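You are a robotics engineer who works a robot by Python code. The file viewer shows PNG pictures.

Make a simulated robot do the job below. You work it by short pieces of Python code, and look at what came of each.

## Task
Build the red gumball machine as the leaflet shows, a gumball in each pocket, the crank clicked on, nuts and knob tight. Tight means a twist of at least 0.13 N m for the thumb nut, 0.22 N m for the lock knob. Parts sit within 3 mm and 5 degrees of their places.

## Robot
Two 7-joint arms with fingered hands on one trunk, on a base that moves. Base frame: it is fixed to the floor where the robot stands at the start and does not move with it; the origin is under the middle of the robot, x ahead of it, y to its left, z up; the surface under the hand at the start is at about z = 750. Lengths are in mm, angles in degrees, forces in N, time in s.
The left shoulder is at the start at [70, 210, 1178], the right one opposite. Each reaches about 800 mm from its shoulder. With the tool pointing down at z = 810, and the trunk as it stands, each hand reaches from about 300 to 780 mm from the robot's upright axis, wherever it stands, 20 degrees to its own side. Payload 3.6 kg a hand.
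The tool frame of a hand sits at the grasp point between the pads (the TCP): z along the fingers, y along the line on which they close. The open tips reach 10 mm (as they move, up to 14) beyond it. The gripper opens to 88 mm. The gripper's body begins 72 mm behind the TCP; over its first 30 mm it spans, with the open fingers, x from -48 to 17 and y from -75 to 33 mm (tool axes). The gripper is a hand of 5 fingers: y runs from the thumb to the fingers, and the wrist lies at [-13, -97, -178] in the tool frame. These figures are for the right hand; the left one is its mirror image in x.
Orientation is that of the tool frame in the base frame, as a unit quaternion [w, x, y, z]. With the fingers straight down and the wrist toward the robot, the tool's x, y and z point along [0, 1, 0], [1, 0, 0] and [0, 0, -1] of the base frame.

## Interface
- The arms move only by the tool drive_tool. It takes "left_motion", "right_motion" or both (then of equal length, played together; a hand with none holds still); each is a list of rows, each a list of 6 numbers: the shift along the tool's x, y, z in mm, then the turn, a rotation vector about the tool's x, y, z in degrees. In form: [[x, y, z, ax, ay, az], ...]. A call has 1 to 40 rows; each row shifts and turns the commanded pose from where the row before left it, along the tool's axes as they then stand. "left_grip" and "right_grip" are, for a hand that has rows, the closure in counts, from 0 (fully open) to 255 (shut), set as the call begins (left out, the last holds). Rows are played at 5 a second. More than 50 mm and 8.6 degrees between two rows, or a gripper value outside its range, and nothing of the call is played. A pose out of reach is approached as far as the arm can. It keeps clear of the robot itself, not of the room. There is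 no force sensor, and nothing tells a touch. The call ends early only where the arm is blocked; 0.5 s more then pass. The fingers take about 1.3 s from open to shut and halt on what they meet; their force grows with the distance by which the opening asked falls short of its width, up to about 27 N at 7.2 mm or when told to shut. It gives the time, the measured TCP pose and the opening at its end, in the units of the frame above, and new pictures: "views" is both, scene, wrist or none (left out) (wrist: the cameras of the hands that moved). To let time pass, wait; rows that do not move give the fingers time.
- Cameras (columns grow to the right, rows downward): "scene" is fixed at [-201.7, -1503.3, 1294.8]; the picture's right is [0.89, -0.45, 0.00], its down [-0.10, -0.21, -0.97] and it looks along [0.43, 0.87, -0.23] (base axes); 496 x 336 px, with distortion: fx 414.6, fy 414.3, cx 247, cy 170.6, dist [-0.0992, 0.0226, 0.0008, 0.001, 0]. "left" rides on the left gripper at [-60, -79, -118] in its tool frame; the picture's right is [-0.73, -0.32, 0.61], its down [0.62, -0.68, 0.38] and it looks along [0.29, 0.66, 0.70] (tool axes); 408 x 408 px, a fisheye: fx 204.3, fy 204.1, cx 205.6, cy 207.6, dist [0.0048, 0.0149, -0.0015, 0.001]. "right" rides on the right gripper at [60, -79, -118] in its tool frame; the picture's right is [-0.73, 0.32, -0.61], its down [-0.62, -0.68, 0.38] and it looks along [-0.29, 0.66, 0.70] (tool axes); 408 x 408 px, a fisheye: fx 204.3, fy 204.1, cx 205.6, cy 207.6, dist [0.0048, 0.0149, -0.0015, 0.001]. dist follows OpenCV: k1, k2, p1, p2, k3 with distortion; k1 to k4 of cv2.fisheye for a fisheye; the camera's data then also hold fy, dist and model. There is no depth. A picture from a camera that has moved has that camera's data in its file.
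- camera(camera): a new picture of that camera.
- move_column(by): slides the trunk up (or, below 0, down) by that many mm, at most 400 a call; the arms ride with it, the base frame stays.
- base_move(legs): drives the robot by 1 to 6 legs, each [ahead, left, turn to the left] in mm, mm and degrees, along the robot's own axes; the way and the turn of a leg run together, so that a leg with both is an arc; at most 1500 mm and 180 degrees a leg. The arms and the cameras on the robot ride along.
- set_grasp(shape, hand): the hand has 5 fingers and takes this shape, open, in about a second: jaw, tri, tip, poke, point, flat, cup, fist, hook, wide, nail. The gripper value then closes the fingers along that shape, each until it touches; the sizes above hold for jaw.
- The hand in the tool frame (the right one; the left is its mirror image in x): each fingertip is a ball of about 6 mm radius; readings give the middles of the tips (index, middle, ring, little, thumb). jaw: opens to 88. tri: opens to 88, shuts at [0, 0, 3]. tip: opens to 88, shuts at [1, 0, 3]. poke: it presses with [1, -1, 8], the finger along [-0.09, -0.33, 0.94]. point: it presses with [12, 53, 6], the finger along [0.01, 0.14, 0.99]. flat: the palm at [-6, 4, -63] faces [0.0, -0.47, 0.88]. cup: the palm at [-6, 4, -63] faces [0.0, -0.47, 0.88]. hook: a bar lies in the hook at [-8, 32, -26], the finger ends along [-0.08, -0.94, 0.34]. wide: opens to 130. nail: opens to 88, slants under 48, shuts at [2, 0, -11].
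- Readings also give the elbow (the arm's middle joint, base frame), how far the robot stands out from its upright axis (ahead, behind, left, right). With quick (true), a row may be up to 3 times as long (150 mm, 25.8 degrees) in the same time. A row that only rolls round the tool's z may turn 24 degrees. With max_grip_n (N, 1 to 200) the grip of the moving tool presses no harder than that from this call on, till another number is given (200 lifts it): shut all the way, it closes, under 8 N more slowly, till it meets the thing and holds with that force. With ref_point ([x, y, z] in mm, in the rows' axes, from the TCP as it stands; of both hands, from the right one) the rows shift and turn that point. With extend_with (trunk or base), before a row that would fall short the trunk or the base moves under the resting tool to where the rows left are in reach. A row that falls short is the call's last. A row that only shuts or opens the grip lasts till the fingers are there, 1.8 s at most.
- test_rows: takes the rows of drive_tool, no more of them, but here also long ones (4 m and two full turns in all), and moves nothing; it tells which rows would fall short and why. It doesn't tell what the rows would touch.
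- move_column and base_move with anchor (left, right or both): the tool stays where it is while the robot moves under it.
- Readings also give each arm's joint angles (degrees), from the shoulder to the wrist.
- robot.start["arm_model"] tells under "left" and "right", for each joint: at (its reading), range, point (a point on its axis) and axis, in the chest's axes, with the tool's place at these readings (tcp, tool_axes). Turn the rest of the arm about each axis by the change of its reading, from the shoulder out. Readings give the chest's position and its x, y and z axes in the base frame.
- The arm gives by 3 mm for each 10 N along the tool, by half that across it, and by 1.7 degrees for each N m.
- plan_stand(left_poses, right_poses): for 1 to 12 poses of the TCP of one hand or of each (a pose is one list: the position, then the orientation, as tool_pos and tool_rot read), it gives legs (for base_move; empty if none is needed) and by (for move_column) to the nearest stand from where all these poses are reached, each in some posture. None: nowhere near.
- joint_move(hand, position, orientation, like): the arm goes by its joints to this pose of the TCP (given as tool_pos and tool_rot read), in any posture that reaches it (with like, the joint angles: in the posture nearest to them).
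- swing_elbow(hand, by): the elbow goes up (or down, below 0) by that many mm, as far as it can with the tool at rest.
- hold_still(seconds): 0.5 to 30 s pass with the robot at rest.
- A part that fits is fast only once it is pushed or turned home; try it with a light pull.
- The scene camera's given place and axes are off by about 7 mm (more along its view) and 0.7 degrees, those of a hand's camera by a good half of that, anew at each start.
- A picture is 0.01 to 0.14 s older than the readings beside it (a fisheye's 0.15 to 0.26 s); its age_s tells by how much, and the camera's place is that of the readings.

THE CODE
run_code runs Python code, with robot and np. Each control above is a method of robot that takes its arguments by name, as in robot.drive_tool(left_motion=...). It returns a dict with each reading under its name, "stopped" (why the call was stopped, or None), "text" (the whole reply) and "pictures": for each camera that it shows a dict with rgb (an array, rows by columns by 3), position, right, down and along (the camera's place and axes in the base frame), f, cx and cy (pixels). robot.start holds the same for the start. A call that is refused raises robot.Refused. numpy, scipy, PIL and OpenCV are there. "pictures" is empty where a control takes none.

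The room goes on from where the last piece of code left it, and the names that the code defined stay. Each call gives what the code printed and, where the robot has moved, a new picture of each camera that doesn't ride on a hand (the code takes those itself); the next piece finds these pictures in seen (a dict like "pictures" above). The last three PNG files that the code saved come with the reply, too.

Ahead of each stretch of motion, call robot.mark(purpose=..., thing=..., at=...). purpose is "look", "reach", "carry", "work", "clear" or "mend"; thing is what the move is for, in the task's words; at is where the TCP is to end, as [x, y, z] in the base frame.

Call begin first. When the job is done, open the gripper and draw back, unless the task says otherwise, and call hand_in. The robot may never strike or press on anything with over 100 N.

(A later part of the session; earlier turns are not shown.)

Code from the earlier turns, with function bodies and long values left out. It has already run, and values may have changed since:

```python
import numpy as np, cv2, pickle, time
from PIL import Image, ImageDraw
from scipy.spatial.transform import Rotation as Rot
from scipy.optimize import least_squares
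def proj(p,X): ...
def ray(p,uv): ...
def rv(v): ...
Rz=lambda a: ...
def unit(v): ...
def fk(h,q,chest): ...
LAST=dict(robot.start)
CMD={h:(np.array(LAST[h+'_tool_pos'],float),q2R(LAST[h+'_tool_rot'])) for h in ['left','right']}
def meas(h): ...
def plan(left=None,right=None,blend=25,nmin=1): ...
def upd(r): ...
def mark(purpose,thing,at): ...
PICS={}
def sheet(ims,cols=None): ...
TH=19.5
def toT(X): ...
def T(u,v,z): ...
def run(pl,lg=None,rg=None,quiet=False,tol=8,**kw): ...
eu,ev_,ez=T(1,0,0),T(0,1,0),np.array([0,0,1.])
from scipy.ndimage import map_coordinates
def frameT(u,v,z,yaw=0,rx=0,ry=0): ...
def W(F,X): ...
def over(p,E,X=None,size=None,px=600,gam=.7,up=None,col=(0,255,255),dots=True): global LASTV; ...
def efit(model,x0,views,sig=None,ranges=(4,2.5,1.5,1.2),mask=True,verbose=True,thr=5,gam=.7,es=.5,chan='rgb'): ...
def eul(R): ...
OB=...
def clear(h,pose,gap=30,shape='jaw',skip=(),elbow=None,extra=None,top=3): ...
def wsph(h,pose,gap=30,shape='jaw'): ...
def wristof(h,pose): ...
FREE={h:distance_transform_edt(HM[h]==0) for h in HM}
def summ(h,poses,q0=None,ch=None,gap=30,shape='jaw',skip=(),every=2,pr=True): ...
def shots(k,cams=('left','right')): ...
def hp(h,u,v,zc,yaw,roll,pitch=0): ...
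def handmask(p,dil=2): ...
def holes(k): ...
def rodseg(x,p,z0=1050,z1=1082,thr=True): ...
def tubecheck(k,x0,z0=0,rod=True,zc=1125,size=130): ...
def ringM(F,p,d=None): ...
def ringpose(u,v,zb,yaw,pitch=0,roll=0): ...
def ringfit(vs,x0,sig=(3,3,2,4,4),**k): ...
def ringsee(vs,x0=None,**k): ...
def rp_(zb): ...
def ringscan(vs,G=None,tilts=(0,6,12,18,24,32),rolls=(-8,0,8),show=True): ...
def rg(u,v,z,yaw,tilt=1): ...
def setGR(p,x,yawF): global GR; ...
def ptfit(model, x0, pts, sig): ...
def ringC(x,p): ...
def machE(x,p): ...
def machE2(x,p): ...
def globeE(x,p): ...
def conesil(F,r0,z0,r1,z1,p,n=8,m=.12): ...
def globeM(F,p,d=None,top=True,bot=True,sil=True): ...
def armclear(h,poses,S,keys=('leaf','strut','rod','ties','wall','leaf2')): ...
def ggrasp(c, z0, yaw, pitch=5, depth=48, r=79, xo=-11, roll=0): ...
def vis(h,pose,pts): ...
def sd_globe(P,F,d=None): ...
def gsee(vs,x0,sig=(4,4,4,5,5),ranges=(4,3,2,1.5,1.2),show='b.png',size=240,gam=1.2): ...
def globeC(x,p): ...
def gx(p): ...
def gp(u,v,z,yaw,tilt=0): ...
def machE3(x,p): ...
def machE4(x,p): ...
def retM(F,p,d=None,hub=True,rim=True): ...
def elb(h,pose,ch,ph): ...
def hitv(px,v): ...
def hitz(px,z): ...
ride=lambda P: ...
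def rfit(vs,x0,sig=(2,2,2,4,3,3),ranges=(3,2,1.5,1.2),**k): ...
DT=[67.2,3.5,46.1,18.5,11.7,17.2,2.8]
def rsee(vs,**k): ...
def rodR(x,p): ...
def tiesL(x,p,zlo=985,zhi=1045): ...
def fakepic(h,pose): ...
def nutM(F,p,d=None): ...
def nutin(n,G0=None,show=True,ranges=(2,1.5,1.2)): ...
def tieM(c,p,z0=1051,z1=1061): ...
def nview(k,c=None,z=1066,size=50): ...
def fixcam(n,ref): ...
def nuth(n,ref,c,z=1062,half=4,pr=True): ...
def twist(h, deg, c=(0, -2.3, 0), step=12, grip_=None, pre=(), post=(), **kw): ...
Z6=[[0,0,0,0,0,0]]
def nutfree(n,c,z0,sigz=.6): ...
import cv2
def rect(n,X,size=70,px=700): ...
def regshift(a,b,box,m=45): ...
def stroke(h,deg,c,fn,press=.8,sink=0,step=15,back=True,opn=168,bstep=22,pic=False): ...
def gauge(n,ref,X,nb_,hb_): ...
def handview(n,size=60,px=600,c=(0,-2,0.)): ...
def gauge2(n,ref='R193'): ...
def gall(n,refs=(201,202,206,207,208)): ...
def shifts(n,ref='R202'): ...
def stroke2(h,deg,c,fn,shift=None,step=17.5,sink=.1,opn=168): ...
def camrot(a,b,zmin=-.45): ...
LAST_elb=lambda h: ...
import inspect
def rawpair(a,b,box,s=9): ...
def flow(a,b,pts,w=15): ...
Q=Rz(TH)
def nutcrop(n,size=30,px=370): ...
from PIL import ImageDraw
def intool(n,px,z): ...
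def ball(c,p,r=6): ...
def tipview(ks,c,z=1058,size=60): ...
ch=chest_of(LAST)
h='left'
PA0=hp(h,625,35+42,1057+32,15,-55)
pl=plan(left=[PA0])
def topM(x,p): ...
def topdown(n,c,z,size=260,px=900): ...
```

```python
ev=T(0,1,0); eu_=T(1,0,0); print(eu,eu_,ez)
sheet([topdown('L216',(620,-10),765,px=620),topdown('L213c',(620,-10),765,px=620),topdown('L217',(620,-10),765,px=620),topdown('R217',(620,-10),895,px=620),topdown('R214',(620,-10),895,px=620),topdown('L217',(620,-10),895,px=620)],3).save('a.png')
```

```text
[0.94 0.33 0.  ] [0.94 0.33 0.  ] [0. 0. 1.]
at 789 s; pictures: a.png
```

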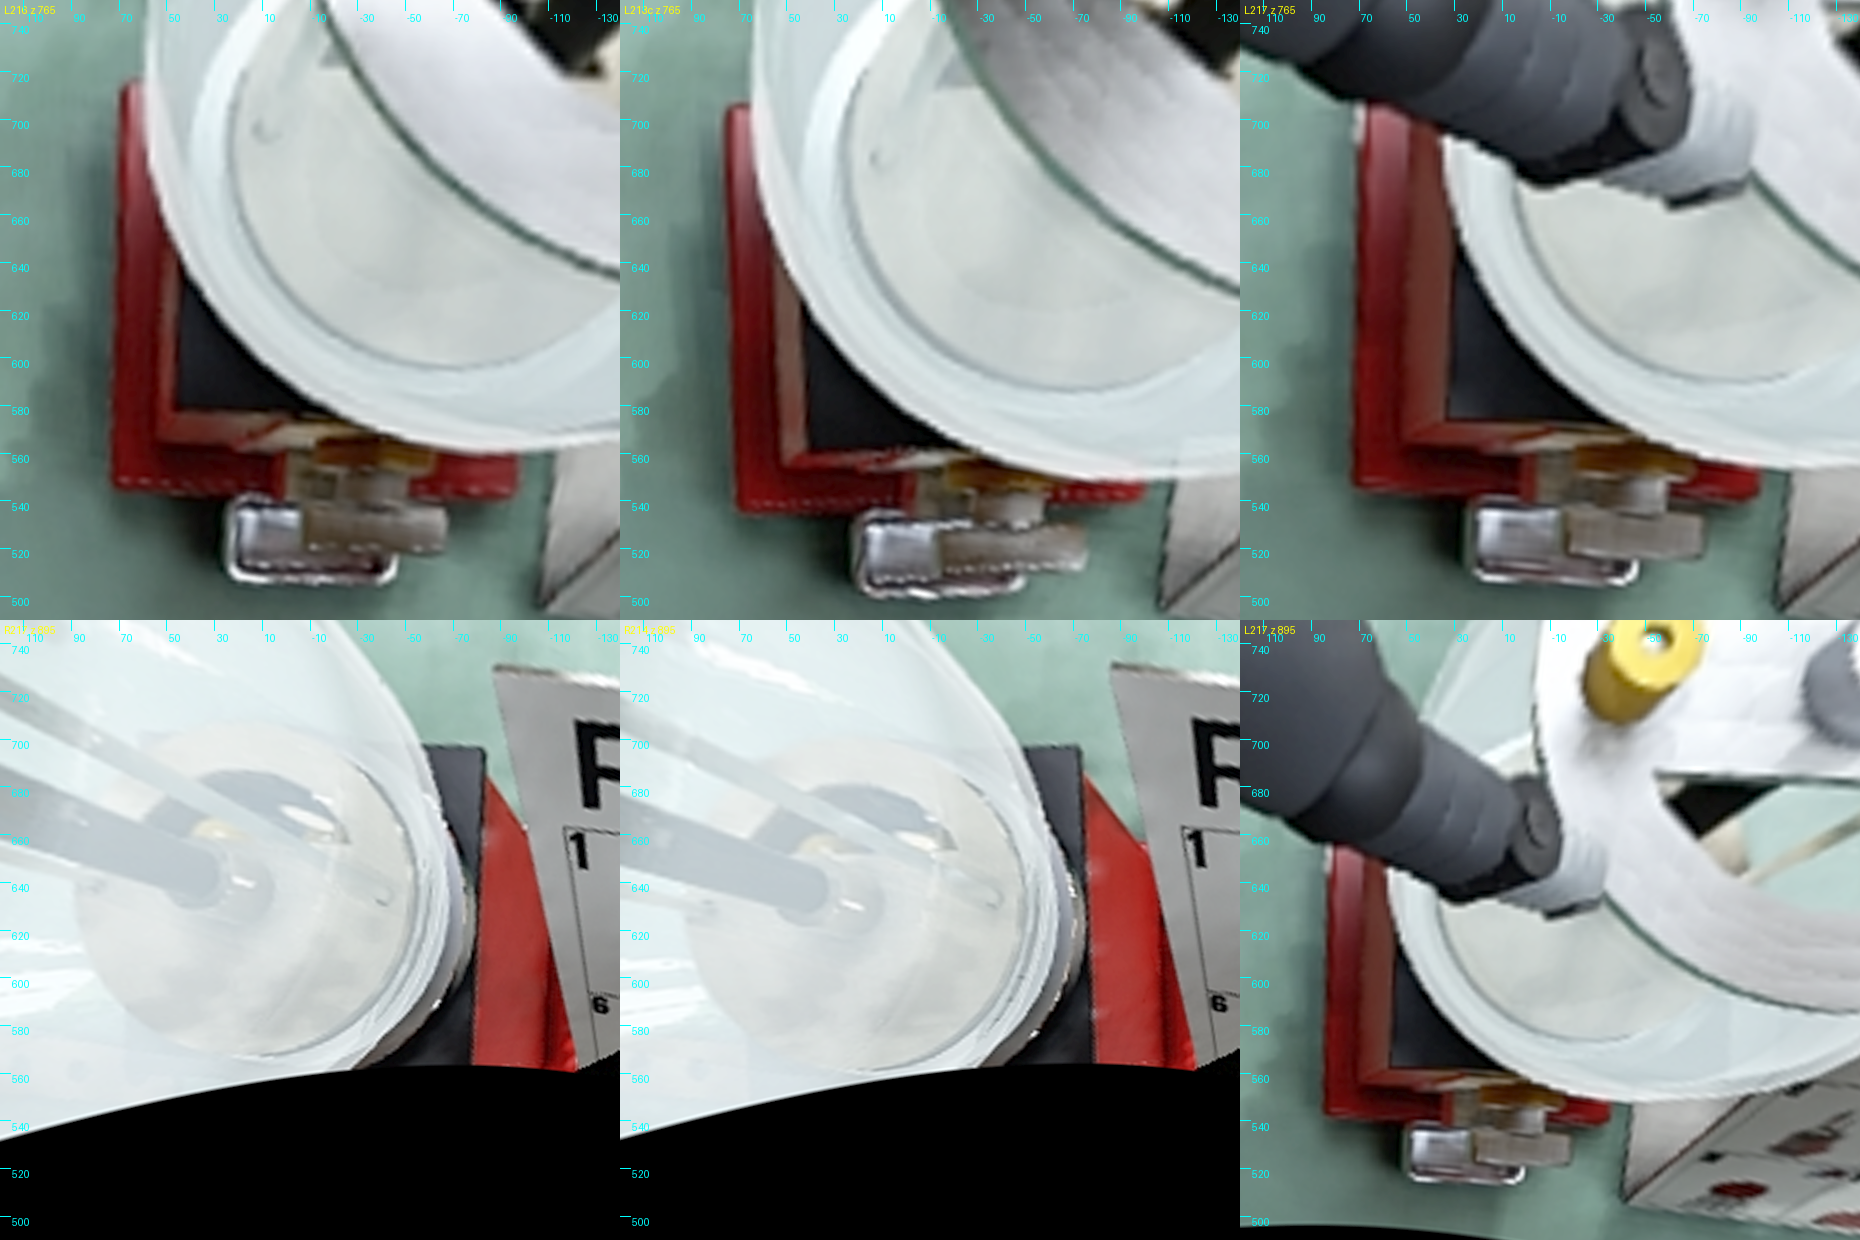

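```python
OB0=dict(OB); MS=T(5.5,-3,0)
for k in ('rod','base','body','chute','mech','crank','deck','ties','wheel','spacer','ring','globe','ret'):
    OB[k]=(lambda f:(lambda P:f(P-MS)))(OB0[k])
OB.pop('nut1',None)
xn,g=nutfree('L217',(629.4,37),1049.7)
RC=np.array([627.,-12.2]); tAt=xn[:2].copy()
for roll in (-50,-55,-60,-65):
    ps=[hp('left',*tAt,1057,y,roll) for y in (30,15,0,-15,-30)]
    print(roll,[clear('left',p,gap=18,shape='tip',top=2,skip=('ties',)) for p in ps])
S=wsph('left',hp('left',*tAt,1057,0,-58),18,'tip'); print(np.c_[np.hypot(*(np.array([toT(s[:3]) for s in S])[:,:2]-RC).T),S[:,2],S[:,3],OB['globe'](S[:,:3])-S[:,3],OB['ret'](S[:,:3])-S[:,3]].round(0)[:34])
sheet([over(n,nutM(frameT(*xn),PICS[n]),px=900,size=50) for n in ('L217','R217')]).save('a.png')
```

```text
nut [ 629.4   36.5 1049.3] in tool [ 9.6 -4.7 59.5]
-50 [[(2, 'ret'), (5, 'globe')], [(2, 'ret'), (5, 'globe')], [(2, 'ret'), (5, 'globe')], [(2, 'ret'), (5, 'globe')], [(2, 'ret'), (5, 'globe')]]
-55 [[(2, 'ret'), (5, 'globe')], [(2, 'ret'), (5, 'globe')], [(2, 'ret'), (5, 'globe')], [(2, 'ret'), (5, 'globe')], [(2, 'ret'), (5, 'globe')]]
-60 [[(2, 'ret'), (5, 'globe')], [(2, 'ret'), (5, 'globe')], [(2, 'ret'), (5, 'globe')], [(2, 'ret'), (5, 'globe')], [(2, 'ret'), (5, 'globe')]]
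-65 [[(1, 'ret'), (5, 'globe')], [(1, 'ret'), (5, 'globe')], [(1, 'ret'), (5, 'globe')], [(1, 'ret'), (5, 'globe')], [(1, 'ret'), (5, 'globe')]]
[[  52. 1059.    6.    7.    3.]
 [  62. 1064.    8.   10.    7.]
 [  78. 1074.    8.   23.   18.]
 [  91. 1083.    8.   37.   33.]
 [ 102. 1090.   10.   48.   44.]
 [  97. 1076.    7.   37.   33.]
 [  83. 1068.    7.   22.   18.]
 [  82. 1065.    8.   18.   14.]
 [  95. 1073.    8.   33.   29.]
 [ 108. 1081.   10.   46.   42.]
 [ 104. 1065.    7.   37.   33.]
 [  91. 1056.    7.   21.   17.]
 [  89. 1053.    8.   18.   14.]
 [ 102. 1061.    8.   33.   29.]
 [ 115. 1069.   10.   46.   42.]
 [ 111. 1053.    7.   40.   37.]
 [ 104. 1049.    7.   32.   30.]
 [ 102. 1046.    8.   29.   27.]
 [ 109. 1050.    8.   36.   34.]
 [ 122. 1058.   10.   48.   45.]
 [ 111. 1101.   14.   58.   53.]
 [ 121. 1108.   15.   69.   64.]
 [ 136. 1116.   16.   84.   80.]
 [ 121. 1084.   14.   54.   50.]
 [ 132. 1091.   15.   66.   62.]
 [ 147. 1099.   16.   82.   78.]
 [ 131. 1069.   14.   56.   52.]
 [ 141. 1076.   15.   67.   63.]
 [ 156. 1084.   16.   83.   79.]
 [ 102. 1091.   18.   40.   36.]
 [  51. 1058.    6.    5.    2.]
 [  62. 1064.    8.   10.    6.]
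 [  80. 1074.   10.   22.   18.]
 [ 173. 1114.   42.   86.   82.]]
at 789 s; pictures: a.png
```

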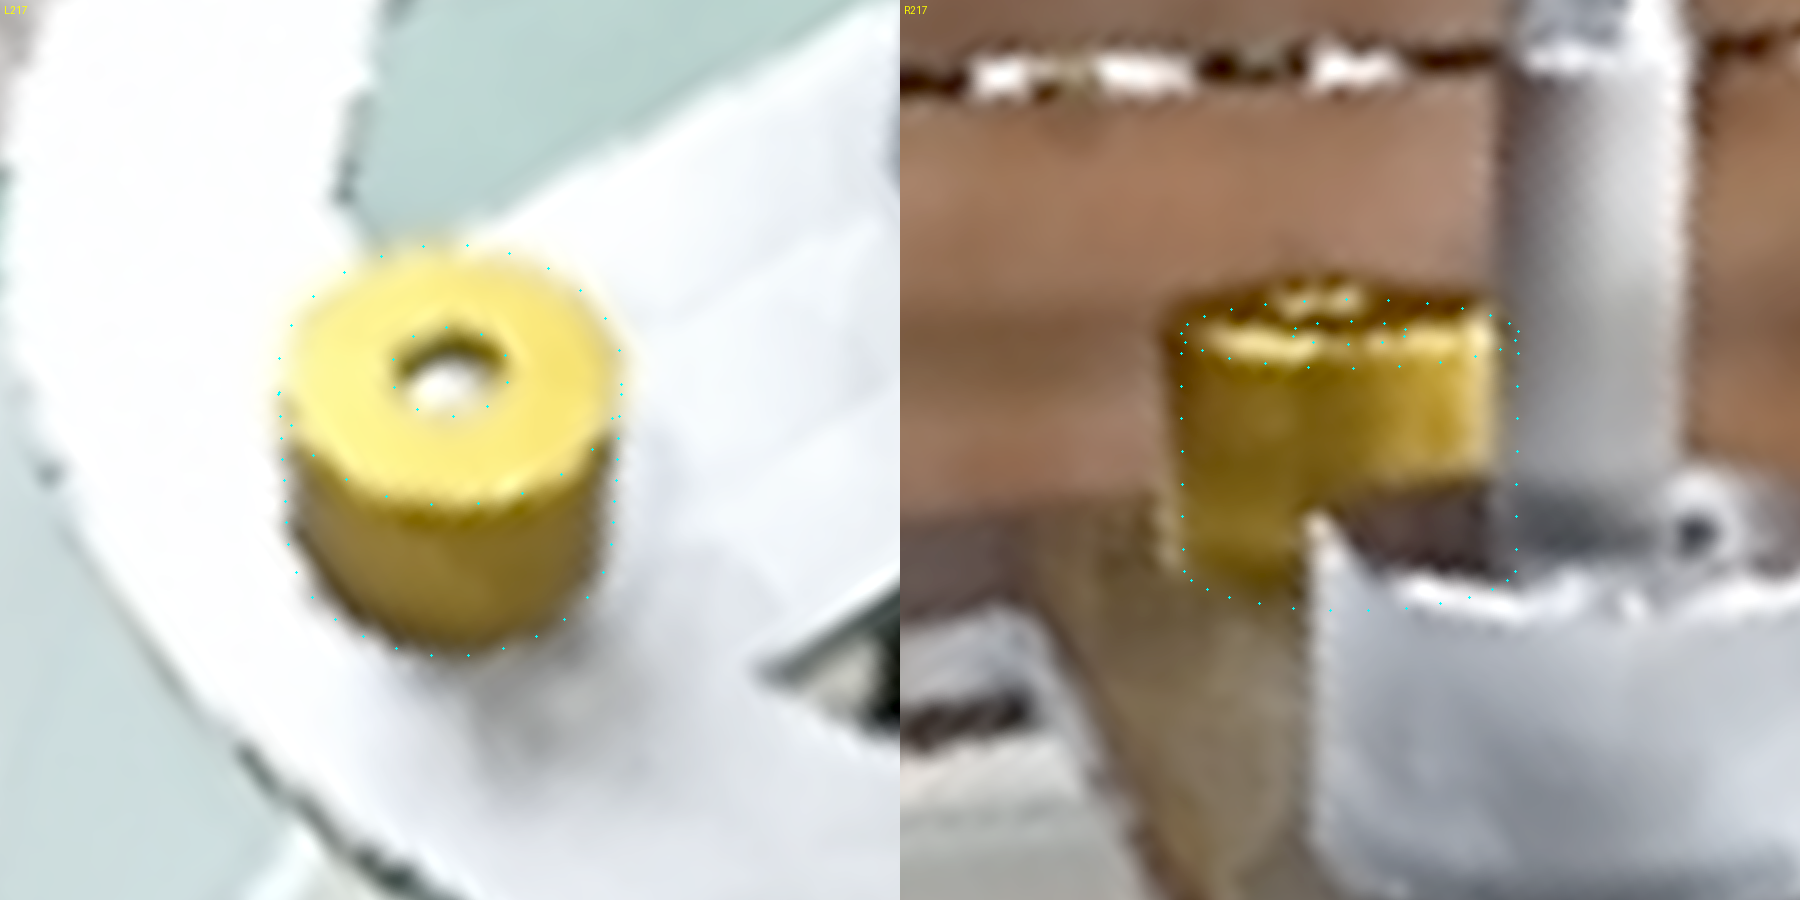

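```python
def sp(h,c,z,yaw,roll): return hp(h,c[0]+1.2,c[1]+.5,z-.8,yaw,roll)
P1=sp(h,tAt,1060,20,-65)
mark('reach','thumb nut',P1[0])
pl=plan(left=[P1+(12,)],nmin=6); summ(h,pl['left'],gap=32,shape='tip',skip=('ties',)); run(pl,lg=162)
shots(218); print(LAST['left_fingertips'])
xn,g=nutfree('L218',tAt,1049.6)
def tipview(ks,c,z=1058,size=60,idx=(0,4),hh='L',px=620):
    ims=[]
    for k in ks:
        pl_=PICS[hh+str(k)]; F=pl_['toolb']
        for n in ('L%s'%k,'R%s'%k):
            p=PICS[n]; cs=[ball(W(F,np.array(t,float)),p) for t in np.array(pl_['tips'])[list(idx)]]
            ims.append(over(n,cs,X=T(*c,z),px=px,size=size,gam=.8))
    (sheet(ims[0::2]+ims[1::2],len(ks)) if len(ks)>1 else sheet(ims)).save('a.png')
tipview([218],tAt,size=80,px=900)
F=PICS['L218']['toolb']; print([toT(W(F,np.array(t,float))) for t in np.array(LAST['left_fingertips'])[[0,4]]])
```

```text
left
[[   6.01   66.96  -42.99  122.89    0.93  -19.23  122.66    0.24  288.66  389.84 1266.38]
 [   0.88   60.15  -38.96  120.56   -5.02  -18.34  124.83    0.    278.23  372.3  1233.54]
 [  -3.22   52.85  -35.6   117.77  -10.05  -16.62  125.74    0.    265.51  349.64 1201.97]
 [  -4.12   50.98  -34.82  117.01  -11.19  -16.09  125.84    0.18  262.05  343.24 1194.51]]
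[((4, 5), 'ret'), ((7, 5), 'globe'), ((36, 5), 'rod'), ((36, 5), 'spacer'), ((112, 5), 'wheel')]
left T [ 627.36   39.76 1061.  ] errT [-2.34  0.18  0.53] rerr [-0.19 -0.16  0.1 ] gap 32.2 
   q [-5.4, 50.9, -33.7, 118.0, -11.0, -16.4, 125.1] elbowT [ 257.18  340.69 1194.9 ]
t 791.0 chestT [ 185.69  -93.66 1401.2 ] stopped None
[[0.1, 22.2, 3.4], [8.0, -3.3, -40.1], [21.1, -5.7, -45.8], [31.3, -6.1, -51.4], [-0.2, -23.5, 3.2]]
nut [ 629.4   35.8 1049. ] in tool [9.5 0.4 8.9]
[array([ 649.52,   44.29, 1059.83]), array([ 606.63,   28.53, 1060.16])]
at 792 s; pictures: scene, a.png
```

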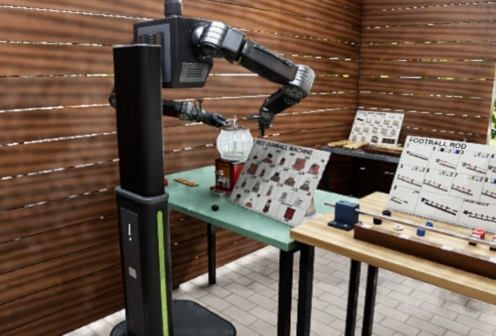

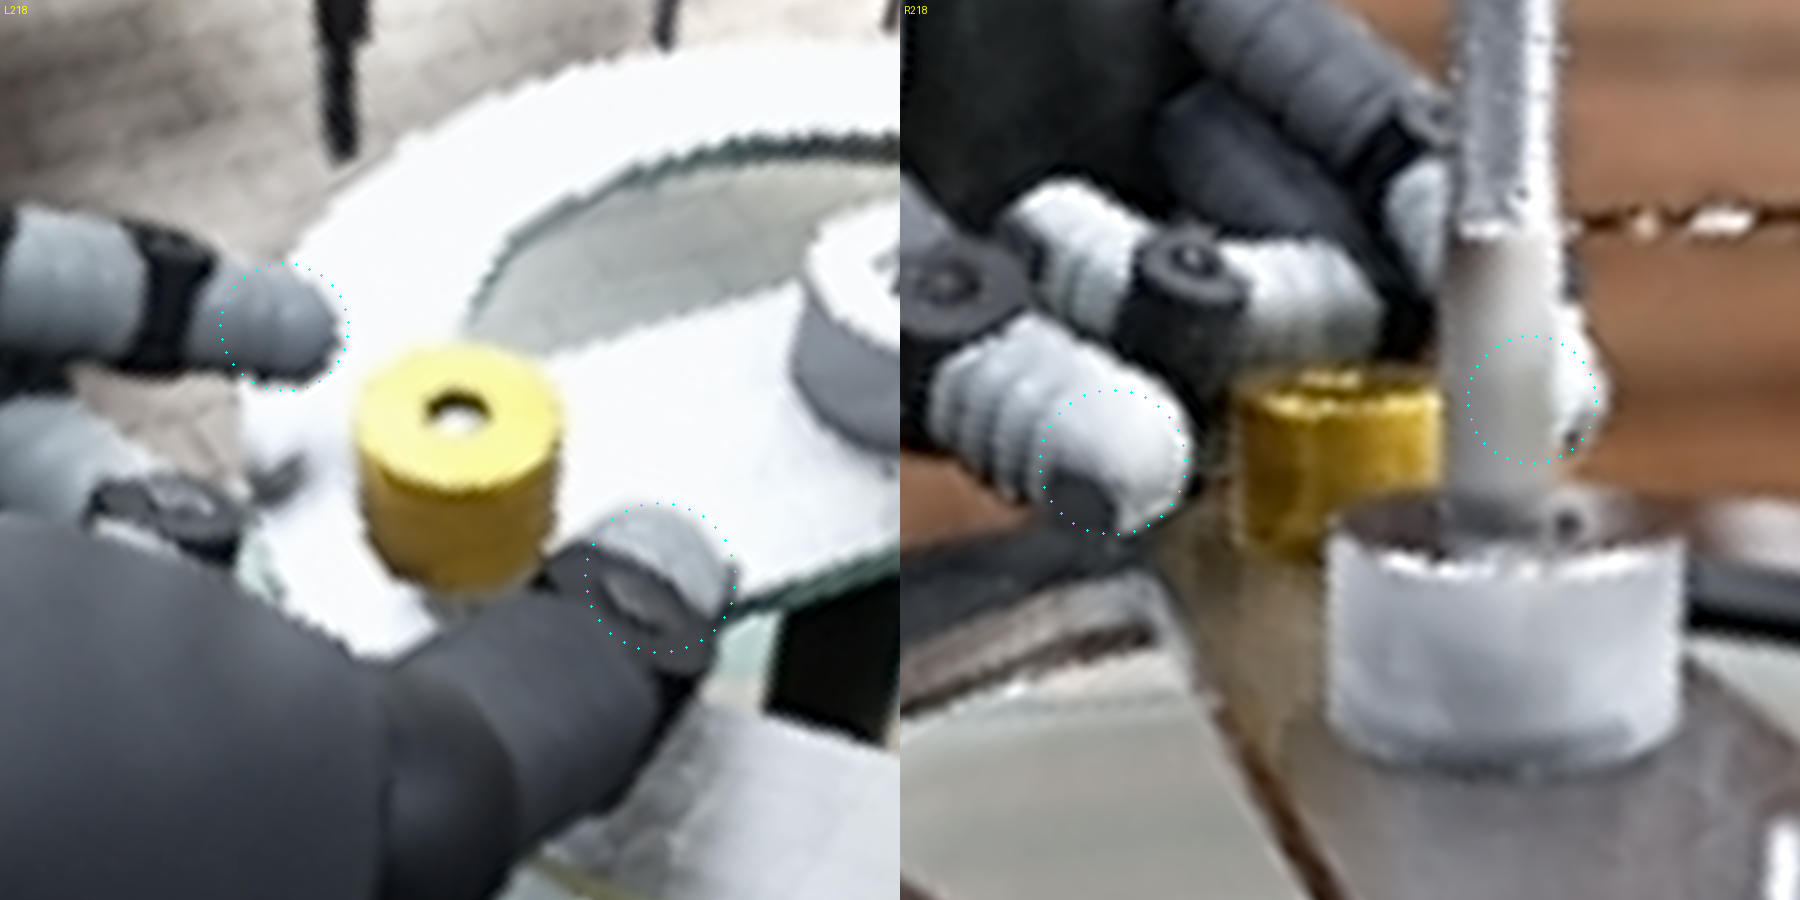

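```python
def tmove(h,rows,grip_=None,**kw):
    a={h+'_motion':[list(map(float,r)) for r in rows]}
    if grip_ is not None: a[h+'_grip']=int(grip_)
    r=upd(robot.drive_tool(**a,**kw)); c=np.array(kw.get('ref_point',(0,0,0)),float)
    p,R=CMD[h]; X=p+R@c
    for w in rows: X=X+R@np.array(w[:3],float); R=R@rv(w[3:])
    CMD[h]=(X-R@c,R); m=meas(h)
    print('%s eul %s err tool %s rot %s gap %.1f t %.1f'%(h,eul(m[1]).round(1),(R.T@(m[0]-CMD[h][0])).round(1),np.degrees(Rot.from_matrix(R.T@m[1]).as_rotvec()).round(2),LAST[h+'_finger_gap'],LAST['t']),np.round(LAST[h+'_joint angles']),r['stopped'] or '')
    print('   tips',np.array(LAST[h+'_fingertips'])[[0,1,4]].tolist())
    if not r['text'].startswith('t:'): print(r['text'][:300])
    return r
def vtwist(h,deg,c,step=8.5,grip_=None,pre=(),post=(),**kw):
    dn=CMD[h][1].T@np.array([0,0,-1.]); n=int(np.ceil(abs(deg)/step))
    return tmove(h,list(pre)+[[0,0,0,*(dn*deg/n)]]*n+list(post),grip_,ref_point=list(map(float,c)),**kw)
def nutrel(h,n,c):
    xn,g=nutfree(n,c,1049.5); dn=PICS[n]['toolb'][1].T@np.array([0,0,-1.]); t=np.array(PICS[n]['tips'])[[0,4]].mean(0); d=g-t
    fw=unit(np.array([0,0,1.])-dn*dn[2]); print('tips above base %.1f, axis beyond tips %.1f, y %.1f'%(d@dn,d@fw,d[1])); return xn,g
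tmove(h,[[2.8,1.0,3.5,0,0,0]])
shots(219); xn,g=nutrel(h,'L219',tAt); tipview([219],tAt,size=80,px=900)
```

```text
left eul [ 20.1 -65.3  -0.2] err tool [-2.2 -1.2 -0.6] rot [-0.36 -0.33 -0.06] gap 32.6 t 792.2 [ -5.  50. -34. 117. -11. -16. 125.] 
   tips [[0.1, 22.2, 3.4], [8.0, -3.3, -40.1], [-0.2, -23.5, 3.2]]
nut [ 629.4   35.4 1049. ] in tool [ 7.1 -0.8  5.2]
tips above base 7.3, axis beyond tips -1.2, y -0.1
at 793 s; pictures: scene, a.png
```

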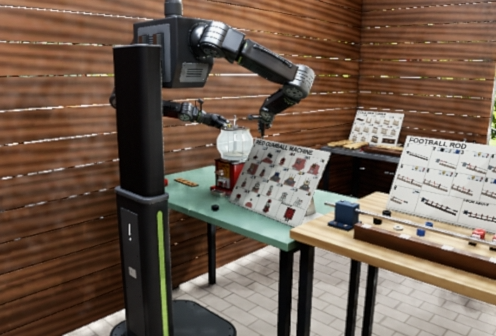

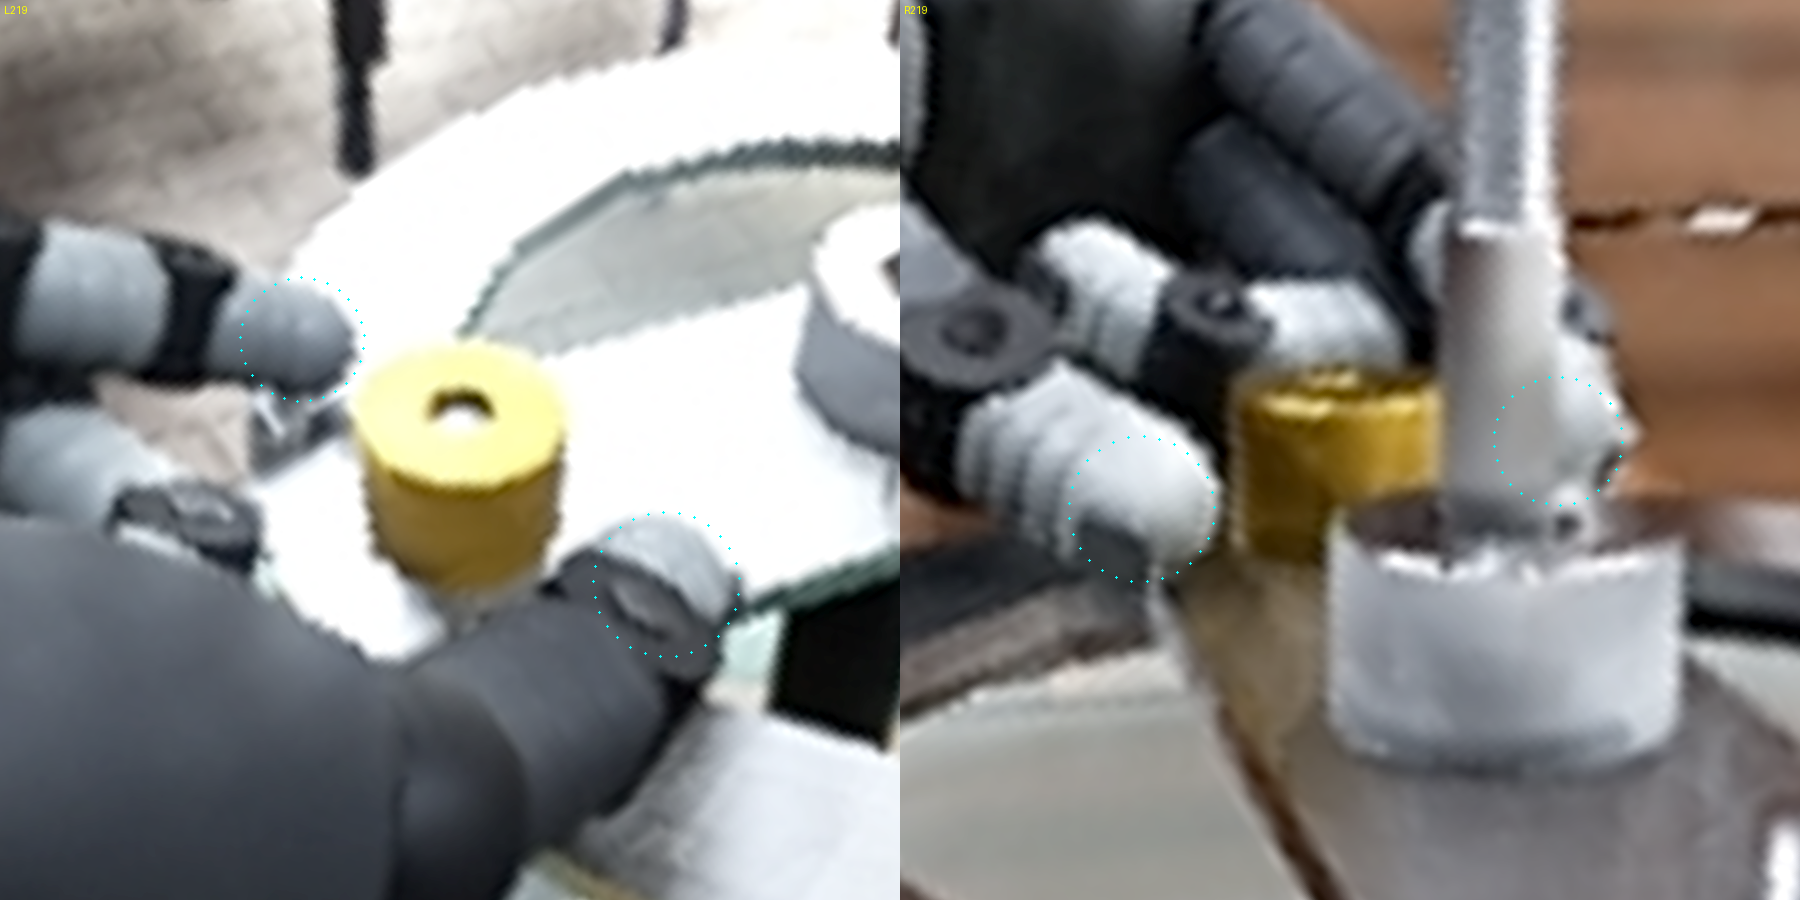

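```python
mark('work','thumb nut',CMD[h][0])
tmove(h,Z6,255,max_grip_n=12)
shots(220); print(np.array(PICS['L220']['tips'])[[0,4]].tolist(),camrot('L219','L220')); tipview([220],tAt,size=60,px=900)
```

```text
left eul [ 20.3 -65.1   0.1] err tool [-0.8 -0.3 -3.1] rot [-0.16 -0.12 -0.12] gap 6.4 t 794.9 [ -5.  50. -34. 117. -11. -16. 125.] 
   tips [[-1.9, 4.6, 4.7], [7.1, -2.7, -45.9], [0.9, -12.5, 0.8]]
[[-0.9, 4.0, 4.3], [0.5, -14.1, 1.7]] (array([ 0.07,  0.1 , -0.04]), array([ 1.2, -1. ,  0.7]), 304, 0.018)
at 795 s; pictures: scene, a.png
```

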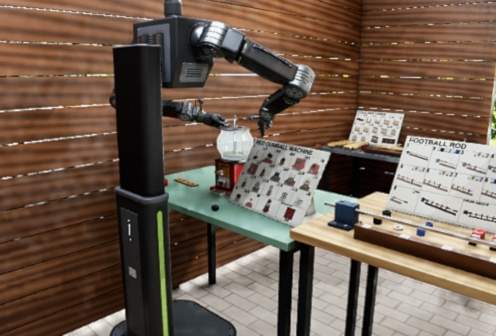

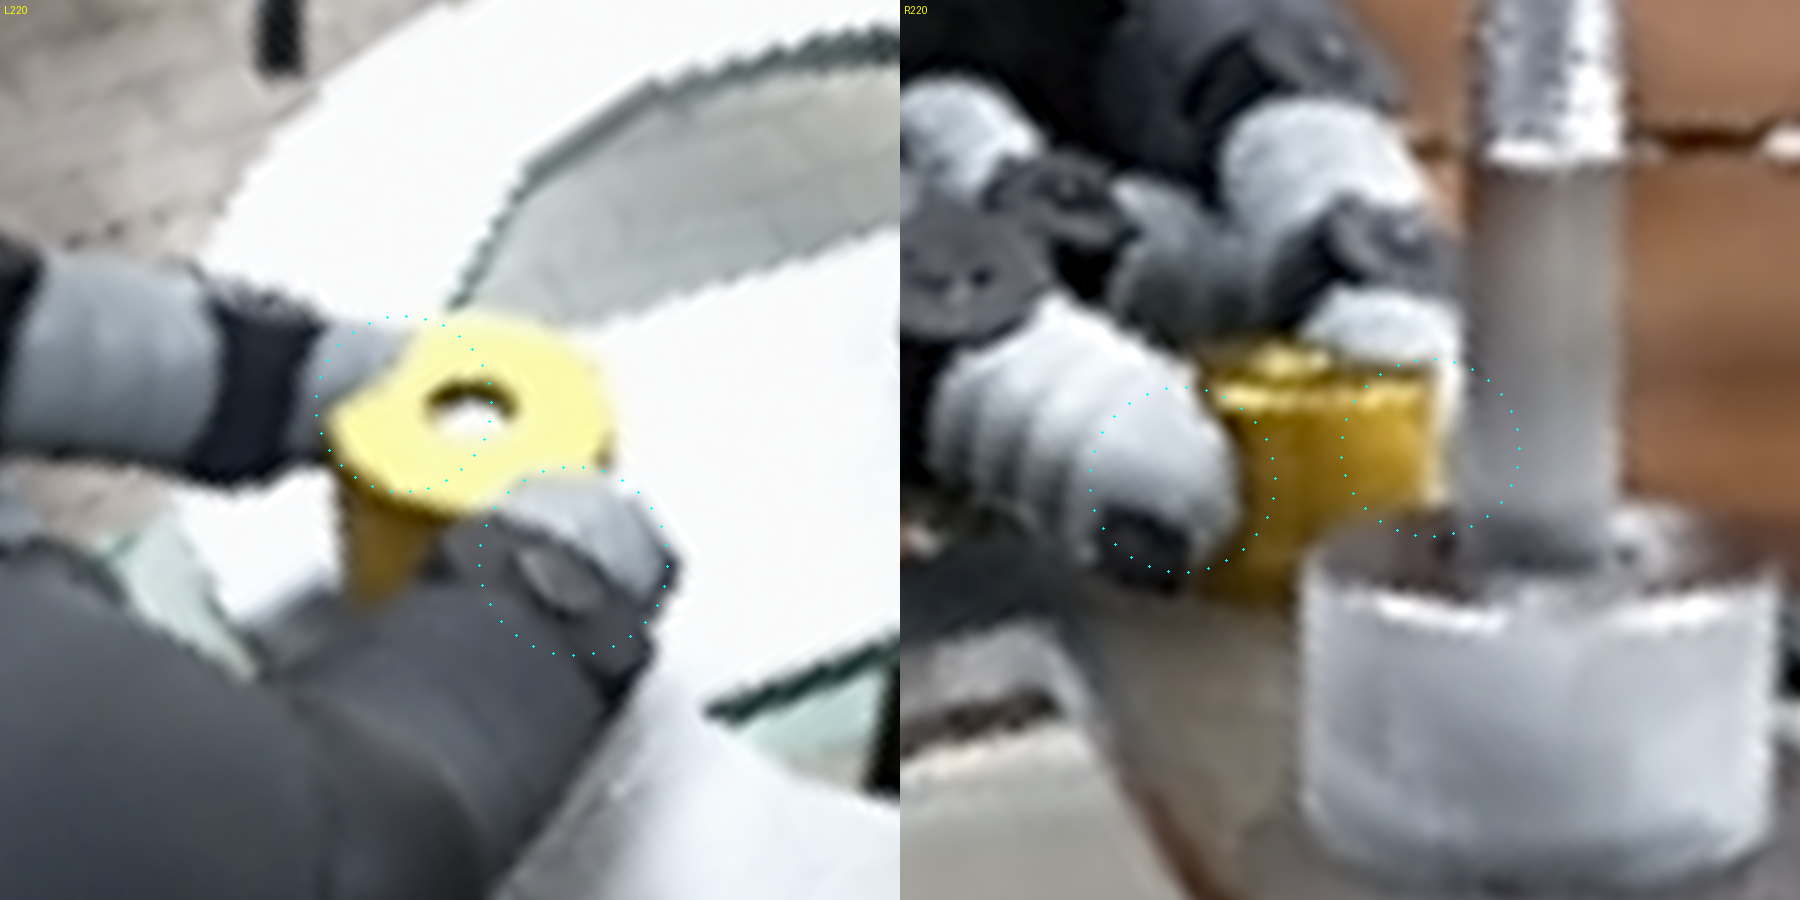

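```python
CA=(7.1,-2.5,5.2)
r=vtwist(h,25,CA,8.4,views='wrist')
print(r['pictures'].keys()); 
def keep(r,cam,name):
    p=dict(r['pictures'][cam]); base_=PICS['L220' if cam=='left' else 'R220']; q=dict(base_); q.pop('mask',None); q['rgb']=p['rgb']; q['name']=name; PICS[name]=q
keep(r,'left','L221a')
shots(221); 
PICS['L221a']={**PICS['L221'],'rgb':PICS['L221a']['rgb'],'name':'L221a'}
print(np.array(PICS['L221']['tips'])[[0,4]].tolist(),camrot('L221a','L221')); tipview([221],tAt,size=60,px=900)
```

```text
left eul [ -5.3 -65.3  -0.2] err tool [-2.4 -1.2  3.9] rot [ 0.01 -0.33  0.11] gap 2.8 t 796.8 [ 32.  62. -72. 104.  -1.  11. 126.] 
   tips [[-1.9, 2.6, 2.7], [7.0, -2.0, -49.0], [-0.8, -12.1, 2.7]]
dict_keys(['left'])
[[-2.2, 1.7, 3.5], [-0.8, -12.1, 2.7]] (array([-0.1 , -0.  , -0.28]), array([-2. , -0.2, -0.6]), 280, 0.015)
at 797 s; pictures: scene, a.png
```

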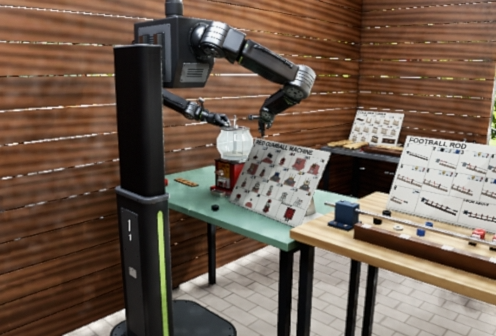

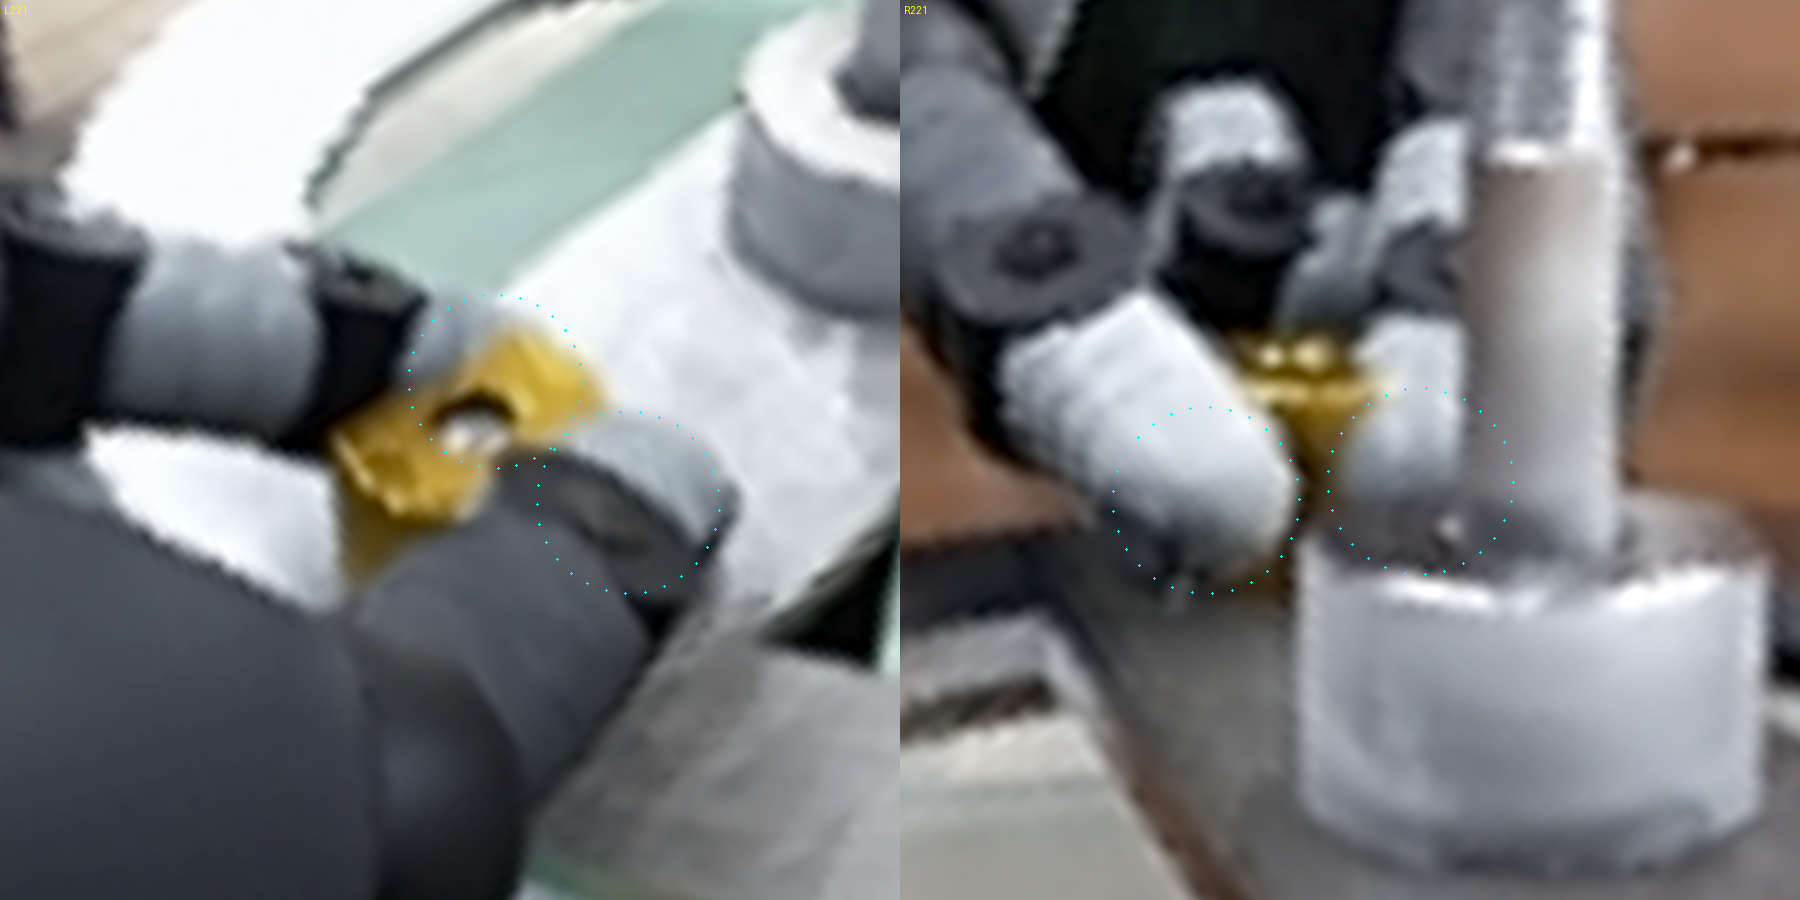

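```python
tmove(h,[[0]*6],165)
shots(222); print(camrot('L221','L222'),camrot('L221a','L222')); xn,g=nutrel(h,'L222',tAt); tipview([222],tAt,size=60,px=900)
```

```text
left eul [ -5.3 -65.1  -0.3] err tool [-0.7 -0.6 -0.7] rot [ 0.   -0.11  0.14] gap 32.7 t 799.1 [ 32.  62. -72. 103.  -1.  12. 127.] 
   tips [[-1.4, 21.5, 2.7], [6.5, -2.3, -39.4], [-0.9, -22.0, 3.3]]
(array([ 0.04, -0.09,  0.09]), array([-3. ,  2.5,  1.1]), 285, 0.017) (array([-0.07, -0.09, -0.23]), array([-3.2,  4.3,  0.3]), 280, 0.022)
nut [ 627.6   36.5 1048.9] in tool [ 7.3 -3.4  4.5]
tips above base 8.2, axis beyond tips -1.8, y -3.2
at 800 s; pictures: scene, a.png
```

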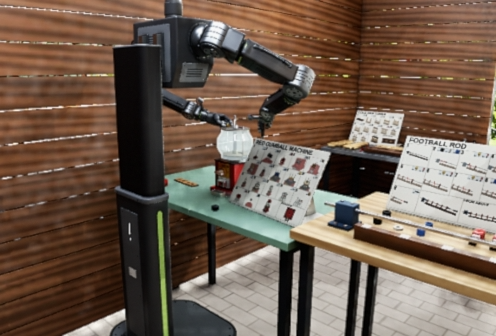

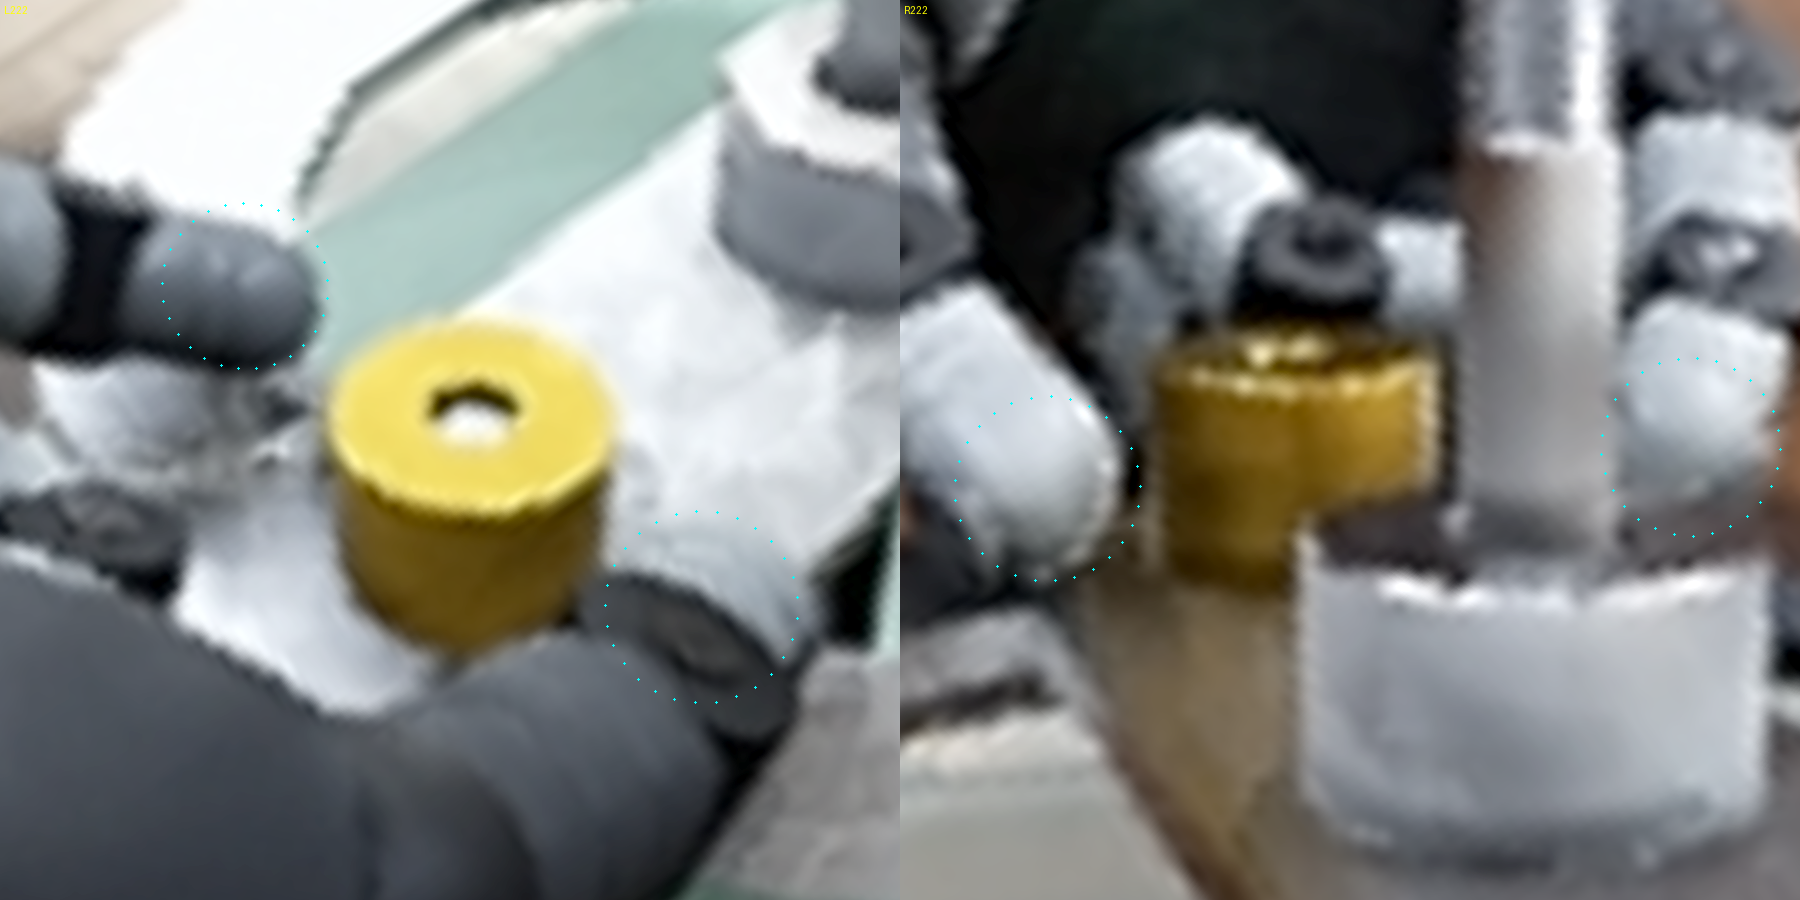

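```python
def depthmap(p,uv):
    ra=np.array([ray(p,x) for x in uv]) if ray(p,uv[:2]).shape!=(2,3) else ray(p,uv)
    return ra
try: print(ray(PICS['L222'],np.array([[100.,100],[200,200]])).shape)
except Exception as e: print('err',e)
for a,b in (('L214c','L214'),('L221','L222'),('L220','L219')):
    q=np.array(PICS[b]['q'],float); p,R,pts_,axs=fk('left',q,ch); J=np.vstack([np.cross(axs,p-pts_).T/1000,axs.T]); J=np.vstack([Q.T@J[:3],Q.T@J[3:]])
    dq=np.array(PICS[a]['q'])-q; d=J@np.radians(dq); print(a,dq,d[:3]*1000,np.degrees(d[3:]), np.array(PICS['R'+a[1:]]['q'])-np.array(PICS['R'+b[1:]]['q']))
```

```text
(2, 3)
L214c [ 0.2  0.2 -0.1  0.5 -0.5 -0.5  0.1] [-0.39  0.73  1.88] [ 0.19 -0.47 -0.07] [-0.1  0.1  0.1  0.4 -0.2 -0.2  0. ]
L221 [-0.2 -0.3  0.1  0.1  0.1 -0.3 -0.2] [-0.55 -2.51 -0.55] [-0.1   0.05  0.01] [ 0.   0.1  0.1  0.1  0.  -0.1  0. ]
L220 [ 0.2  0.3 -0.1  0.1  0.3  0.1  0.1] [0.22 0.28 1.3 ] [-0.12  0.03 -0.14] [0. 0. 0. 0. 0. 0. 0.]
at 800 s; pictures: none, as the robot has not moved
```

```python
def scenedepth(A,uv):
    ra=ray(A,uv); o=A['position']; oT=toT(o); dT=ra@Rz(TH); D=np.full(len(ra),3500.)
    with np.errstate(all='ignore'):
        for t in (np.where(dT[:,2]<0,-oT[2]/dT[:,2],1e9),np.where(dT[:,1]>0,(532-oT[1])/dT[:,1],1e9)): D=np.minimum(D,t)
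        t=np.where(dT[:,2]<0,(751-oT[2])/dT[:,2],1e9); X=oT+dT*t[:,None]; D=np.where((X[:,0]>305)&(X[:,0]<905)&(X[:,1]>-1800)&(X[:,1]<470),t,D)
        # leaflet plane
        a,b,c=np.array([634,-126,1010.]),np.array([590,-535,1010.]),np.array([483,-109,751.]); n=np.cross(b-a,c-a); t=((a-oT)@n)/(dT@n); X=oT+dT*t[:,None]
        D=np.where((t>0)&(X[:,2]>751)&(X[:,2]<1010)&(X[:,1]<-118)&(X[:,1]>-525),t,D)
    return ra,D
def dalign(a,b,tsig=5,show=None):
    A,B=PICS[a],PICS[b]; h_=A['cam']; oh='right' if h_=='left' else 'left'; O=PICS[('R' if h_=='left' else 'L')+a[1:4]+(a[4:] if ('R' if h_=='left' else 'L')+a[1:] in PICS else '')]
    def g(p):
        y=np.log(cv2.cvtColor(np.ascontiguousarray(p['rgb']),cv2.COLOR_RGB2GRAY).astype(np.float32)+25); return cv2.GaussianBlur(y,(0,0),1.0)-cv2.GaussianBlur(y,(0,0),6)
    ga,gb=g(A),g(B); gy,gx=np.gradient(ga); m=(FREE[h_]>16)&(np.hypot(gx,gy)>.012); m[:5]=m[-5:]=False; m[:,:5]=m[:,-5:]=False
    yy,xx=np.nonzero(m); uv=np.c_[xx,yy].astype(float); k=np.hypot(xx-205.6,yy-207.6)<225; uv=uv[k]
    ra,D=scenedepth(A,uv); o=A['position']; ok=np.ones(len(ra),bool); Fo=O['tool']; el=fk(oh,np.array(O['q'],float),ch)[2][3]; w=wristof(oh,Fo)
    for c_,r_ in [(T(627,-12,1000),105),(T(627,-12,850),130),(T(627,-12,1080),40),(Fo[0],75),(W(Fo,[0,-50,-110.]),125),(w,130),(el,130),((el+w)/2,110)]:
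        v=c_-o; ok&=~((np.linalg.norm(np.cross(ra,v),axis=1)<r_)&(ra@v>0))
    uv,ra,D=uv[ok],ra[ok],D[ok]; ia=ga[uv[:,1].astype(int),uv[:,0].astype(int)]
    def f(x):
        q=proj(A,o+(ra*D[:,None]-x[3:])@rv(x[:3])); return np.r_[(map_coordinates(gb,[q[:,1],q[:,0]],order=3,mode='nearest',prefilter=True)-ia)/.02,x[3:]/tsig*3]
    s=least_squares(f,np.zeros(6),loss='cauchy',x_scale=[.1]*3+[1]*3,diff_step=None,max_nfev=30,jac=lambda x:np.stack([(f(x+e)-f(x-e))/(2*e.sum()) for e in np.diag([.02]*3+[.2]*3)],1))
    sd=3*np.sqrt(np.diag(np.linalg.inv(s.jac.T@s.jac)))
    print(a,b,'rot',toT(s.x[:3]).round(3),'tr',toT(s.x[3:]).round(1),len(ra),'sd',sd.round(3))
    return s.x
np.set_printoptions(precision=3,suppress=True)
for a,b in (('214','214c'),('222','221'),('219','220')):
    for c in 'LR': dalign(c+a,c+b)
dalign('R216','R215d');
```

```text
L214 L214c rot [ 0.233 -0.364  0.075] tr [ 1.4  2.7 -0.2] 27986 sd [0.012 0.005 0.004 0.066 0.119 0.093]
R214 R214c rot [-0.093  0.042  0.015] tr [ 1.1  1.9 -0.2] 31675 sd [0.004 0.004 0.003 0.017 0.008 0.035]
L222 L221 rot [-0.028  0.085 -0.03 ] tr [ 0.4 -4.9 -0.6] 38921 sd [0.004 0.005 0.006 0.076 0.304 0.19 ]
R222 R221 rot [ 0.082  0.009 -0.011] tr [ 0.4 -1.9 -0.2] 33553 sd [0.003 0.004 0.003 0.015 0.008 0.03 ]
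L219 L220 rot [ 0.058  0.086 -0.096] tr [0.2 1.7 0.7] 41988 sd [0.007 0.004 0.004 0.058 0.159 0.076]
R219 R220 rot [-0.057 -0.006  0.001] tr [0.  1.1 0.1] 33895 sd [0.003 0.004 0.002 0.015 0.007 0.03 ]
R216 R215d rot [-0.08  -0.034  0.003] tr [-0.8  1.7  0.4] 31732 sd [0.003 0.004 0.002 0.016 0.008 0.032]
at 800 s; pictures: none, as the robot has not moved
```

```python
dalign('L221','L221a')
DNT=CMD[h][1].T@np.array([0,0,-1.]); FW=unit(np.array([0,0,1.])-DNT*DNT[2]); print(DNT,FW)
# bring the nut's axis to 1.5 mm beyond the tips, y -1.5, tips 7.3 above its base, while turning back
sh=FW*(-1.8-1.5)+np.array([0,-3.2+1.5,0])+DNT*.7
n=3; tmove(h,[[*(sh/n),*(-DNT*25/n)]]*n,ref_point=[7.3,-3.4,4.5])
shots(223); xn,g=nutrel(h,'L223',tAt); tipview([223],tAt,size=60,px=900)
```

```text
L221 L221a rot [ 0.114 -0.007  0.31 ] tr [-0.2 -1.2  0.5] 38546 sd [0.004 0.005 0.006 0.096 0.304 0.182]
[ 0.906 -0.     0.423] [-0.423  0.     0.906]
left eul [ 20.4 -65.    0.7] err tool [-1.2 -2.1 -1.8] rot [ 0.29 -0.01 -0.17] gap 32.4 t 800.8 [ -6.  50. -34. 117. -10. -15. 124.] 
   tips [[-0.8, 21.4, 3.3], [6.5, -2.3, -39.4], [-0.5, -21.9, 2.7]]
nut [ 628.5   35.9 1048.9] in tool [ 5.6 -0.6  9.5]
tips above base 8.4, axis beyond tips 3.2, y -0.3
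at 801 s; pictures: scene, a.png
```

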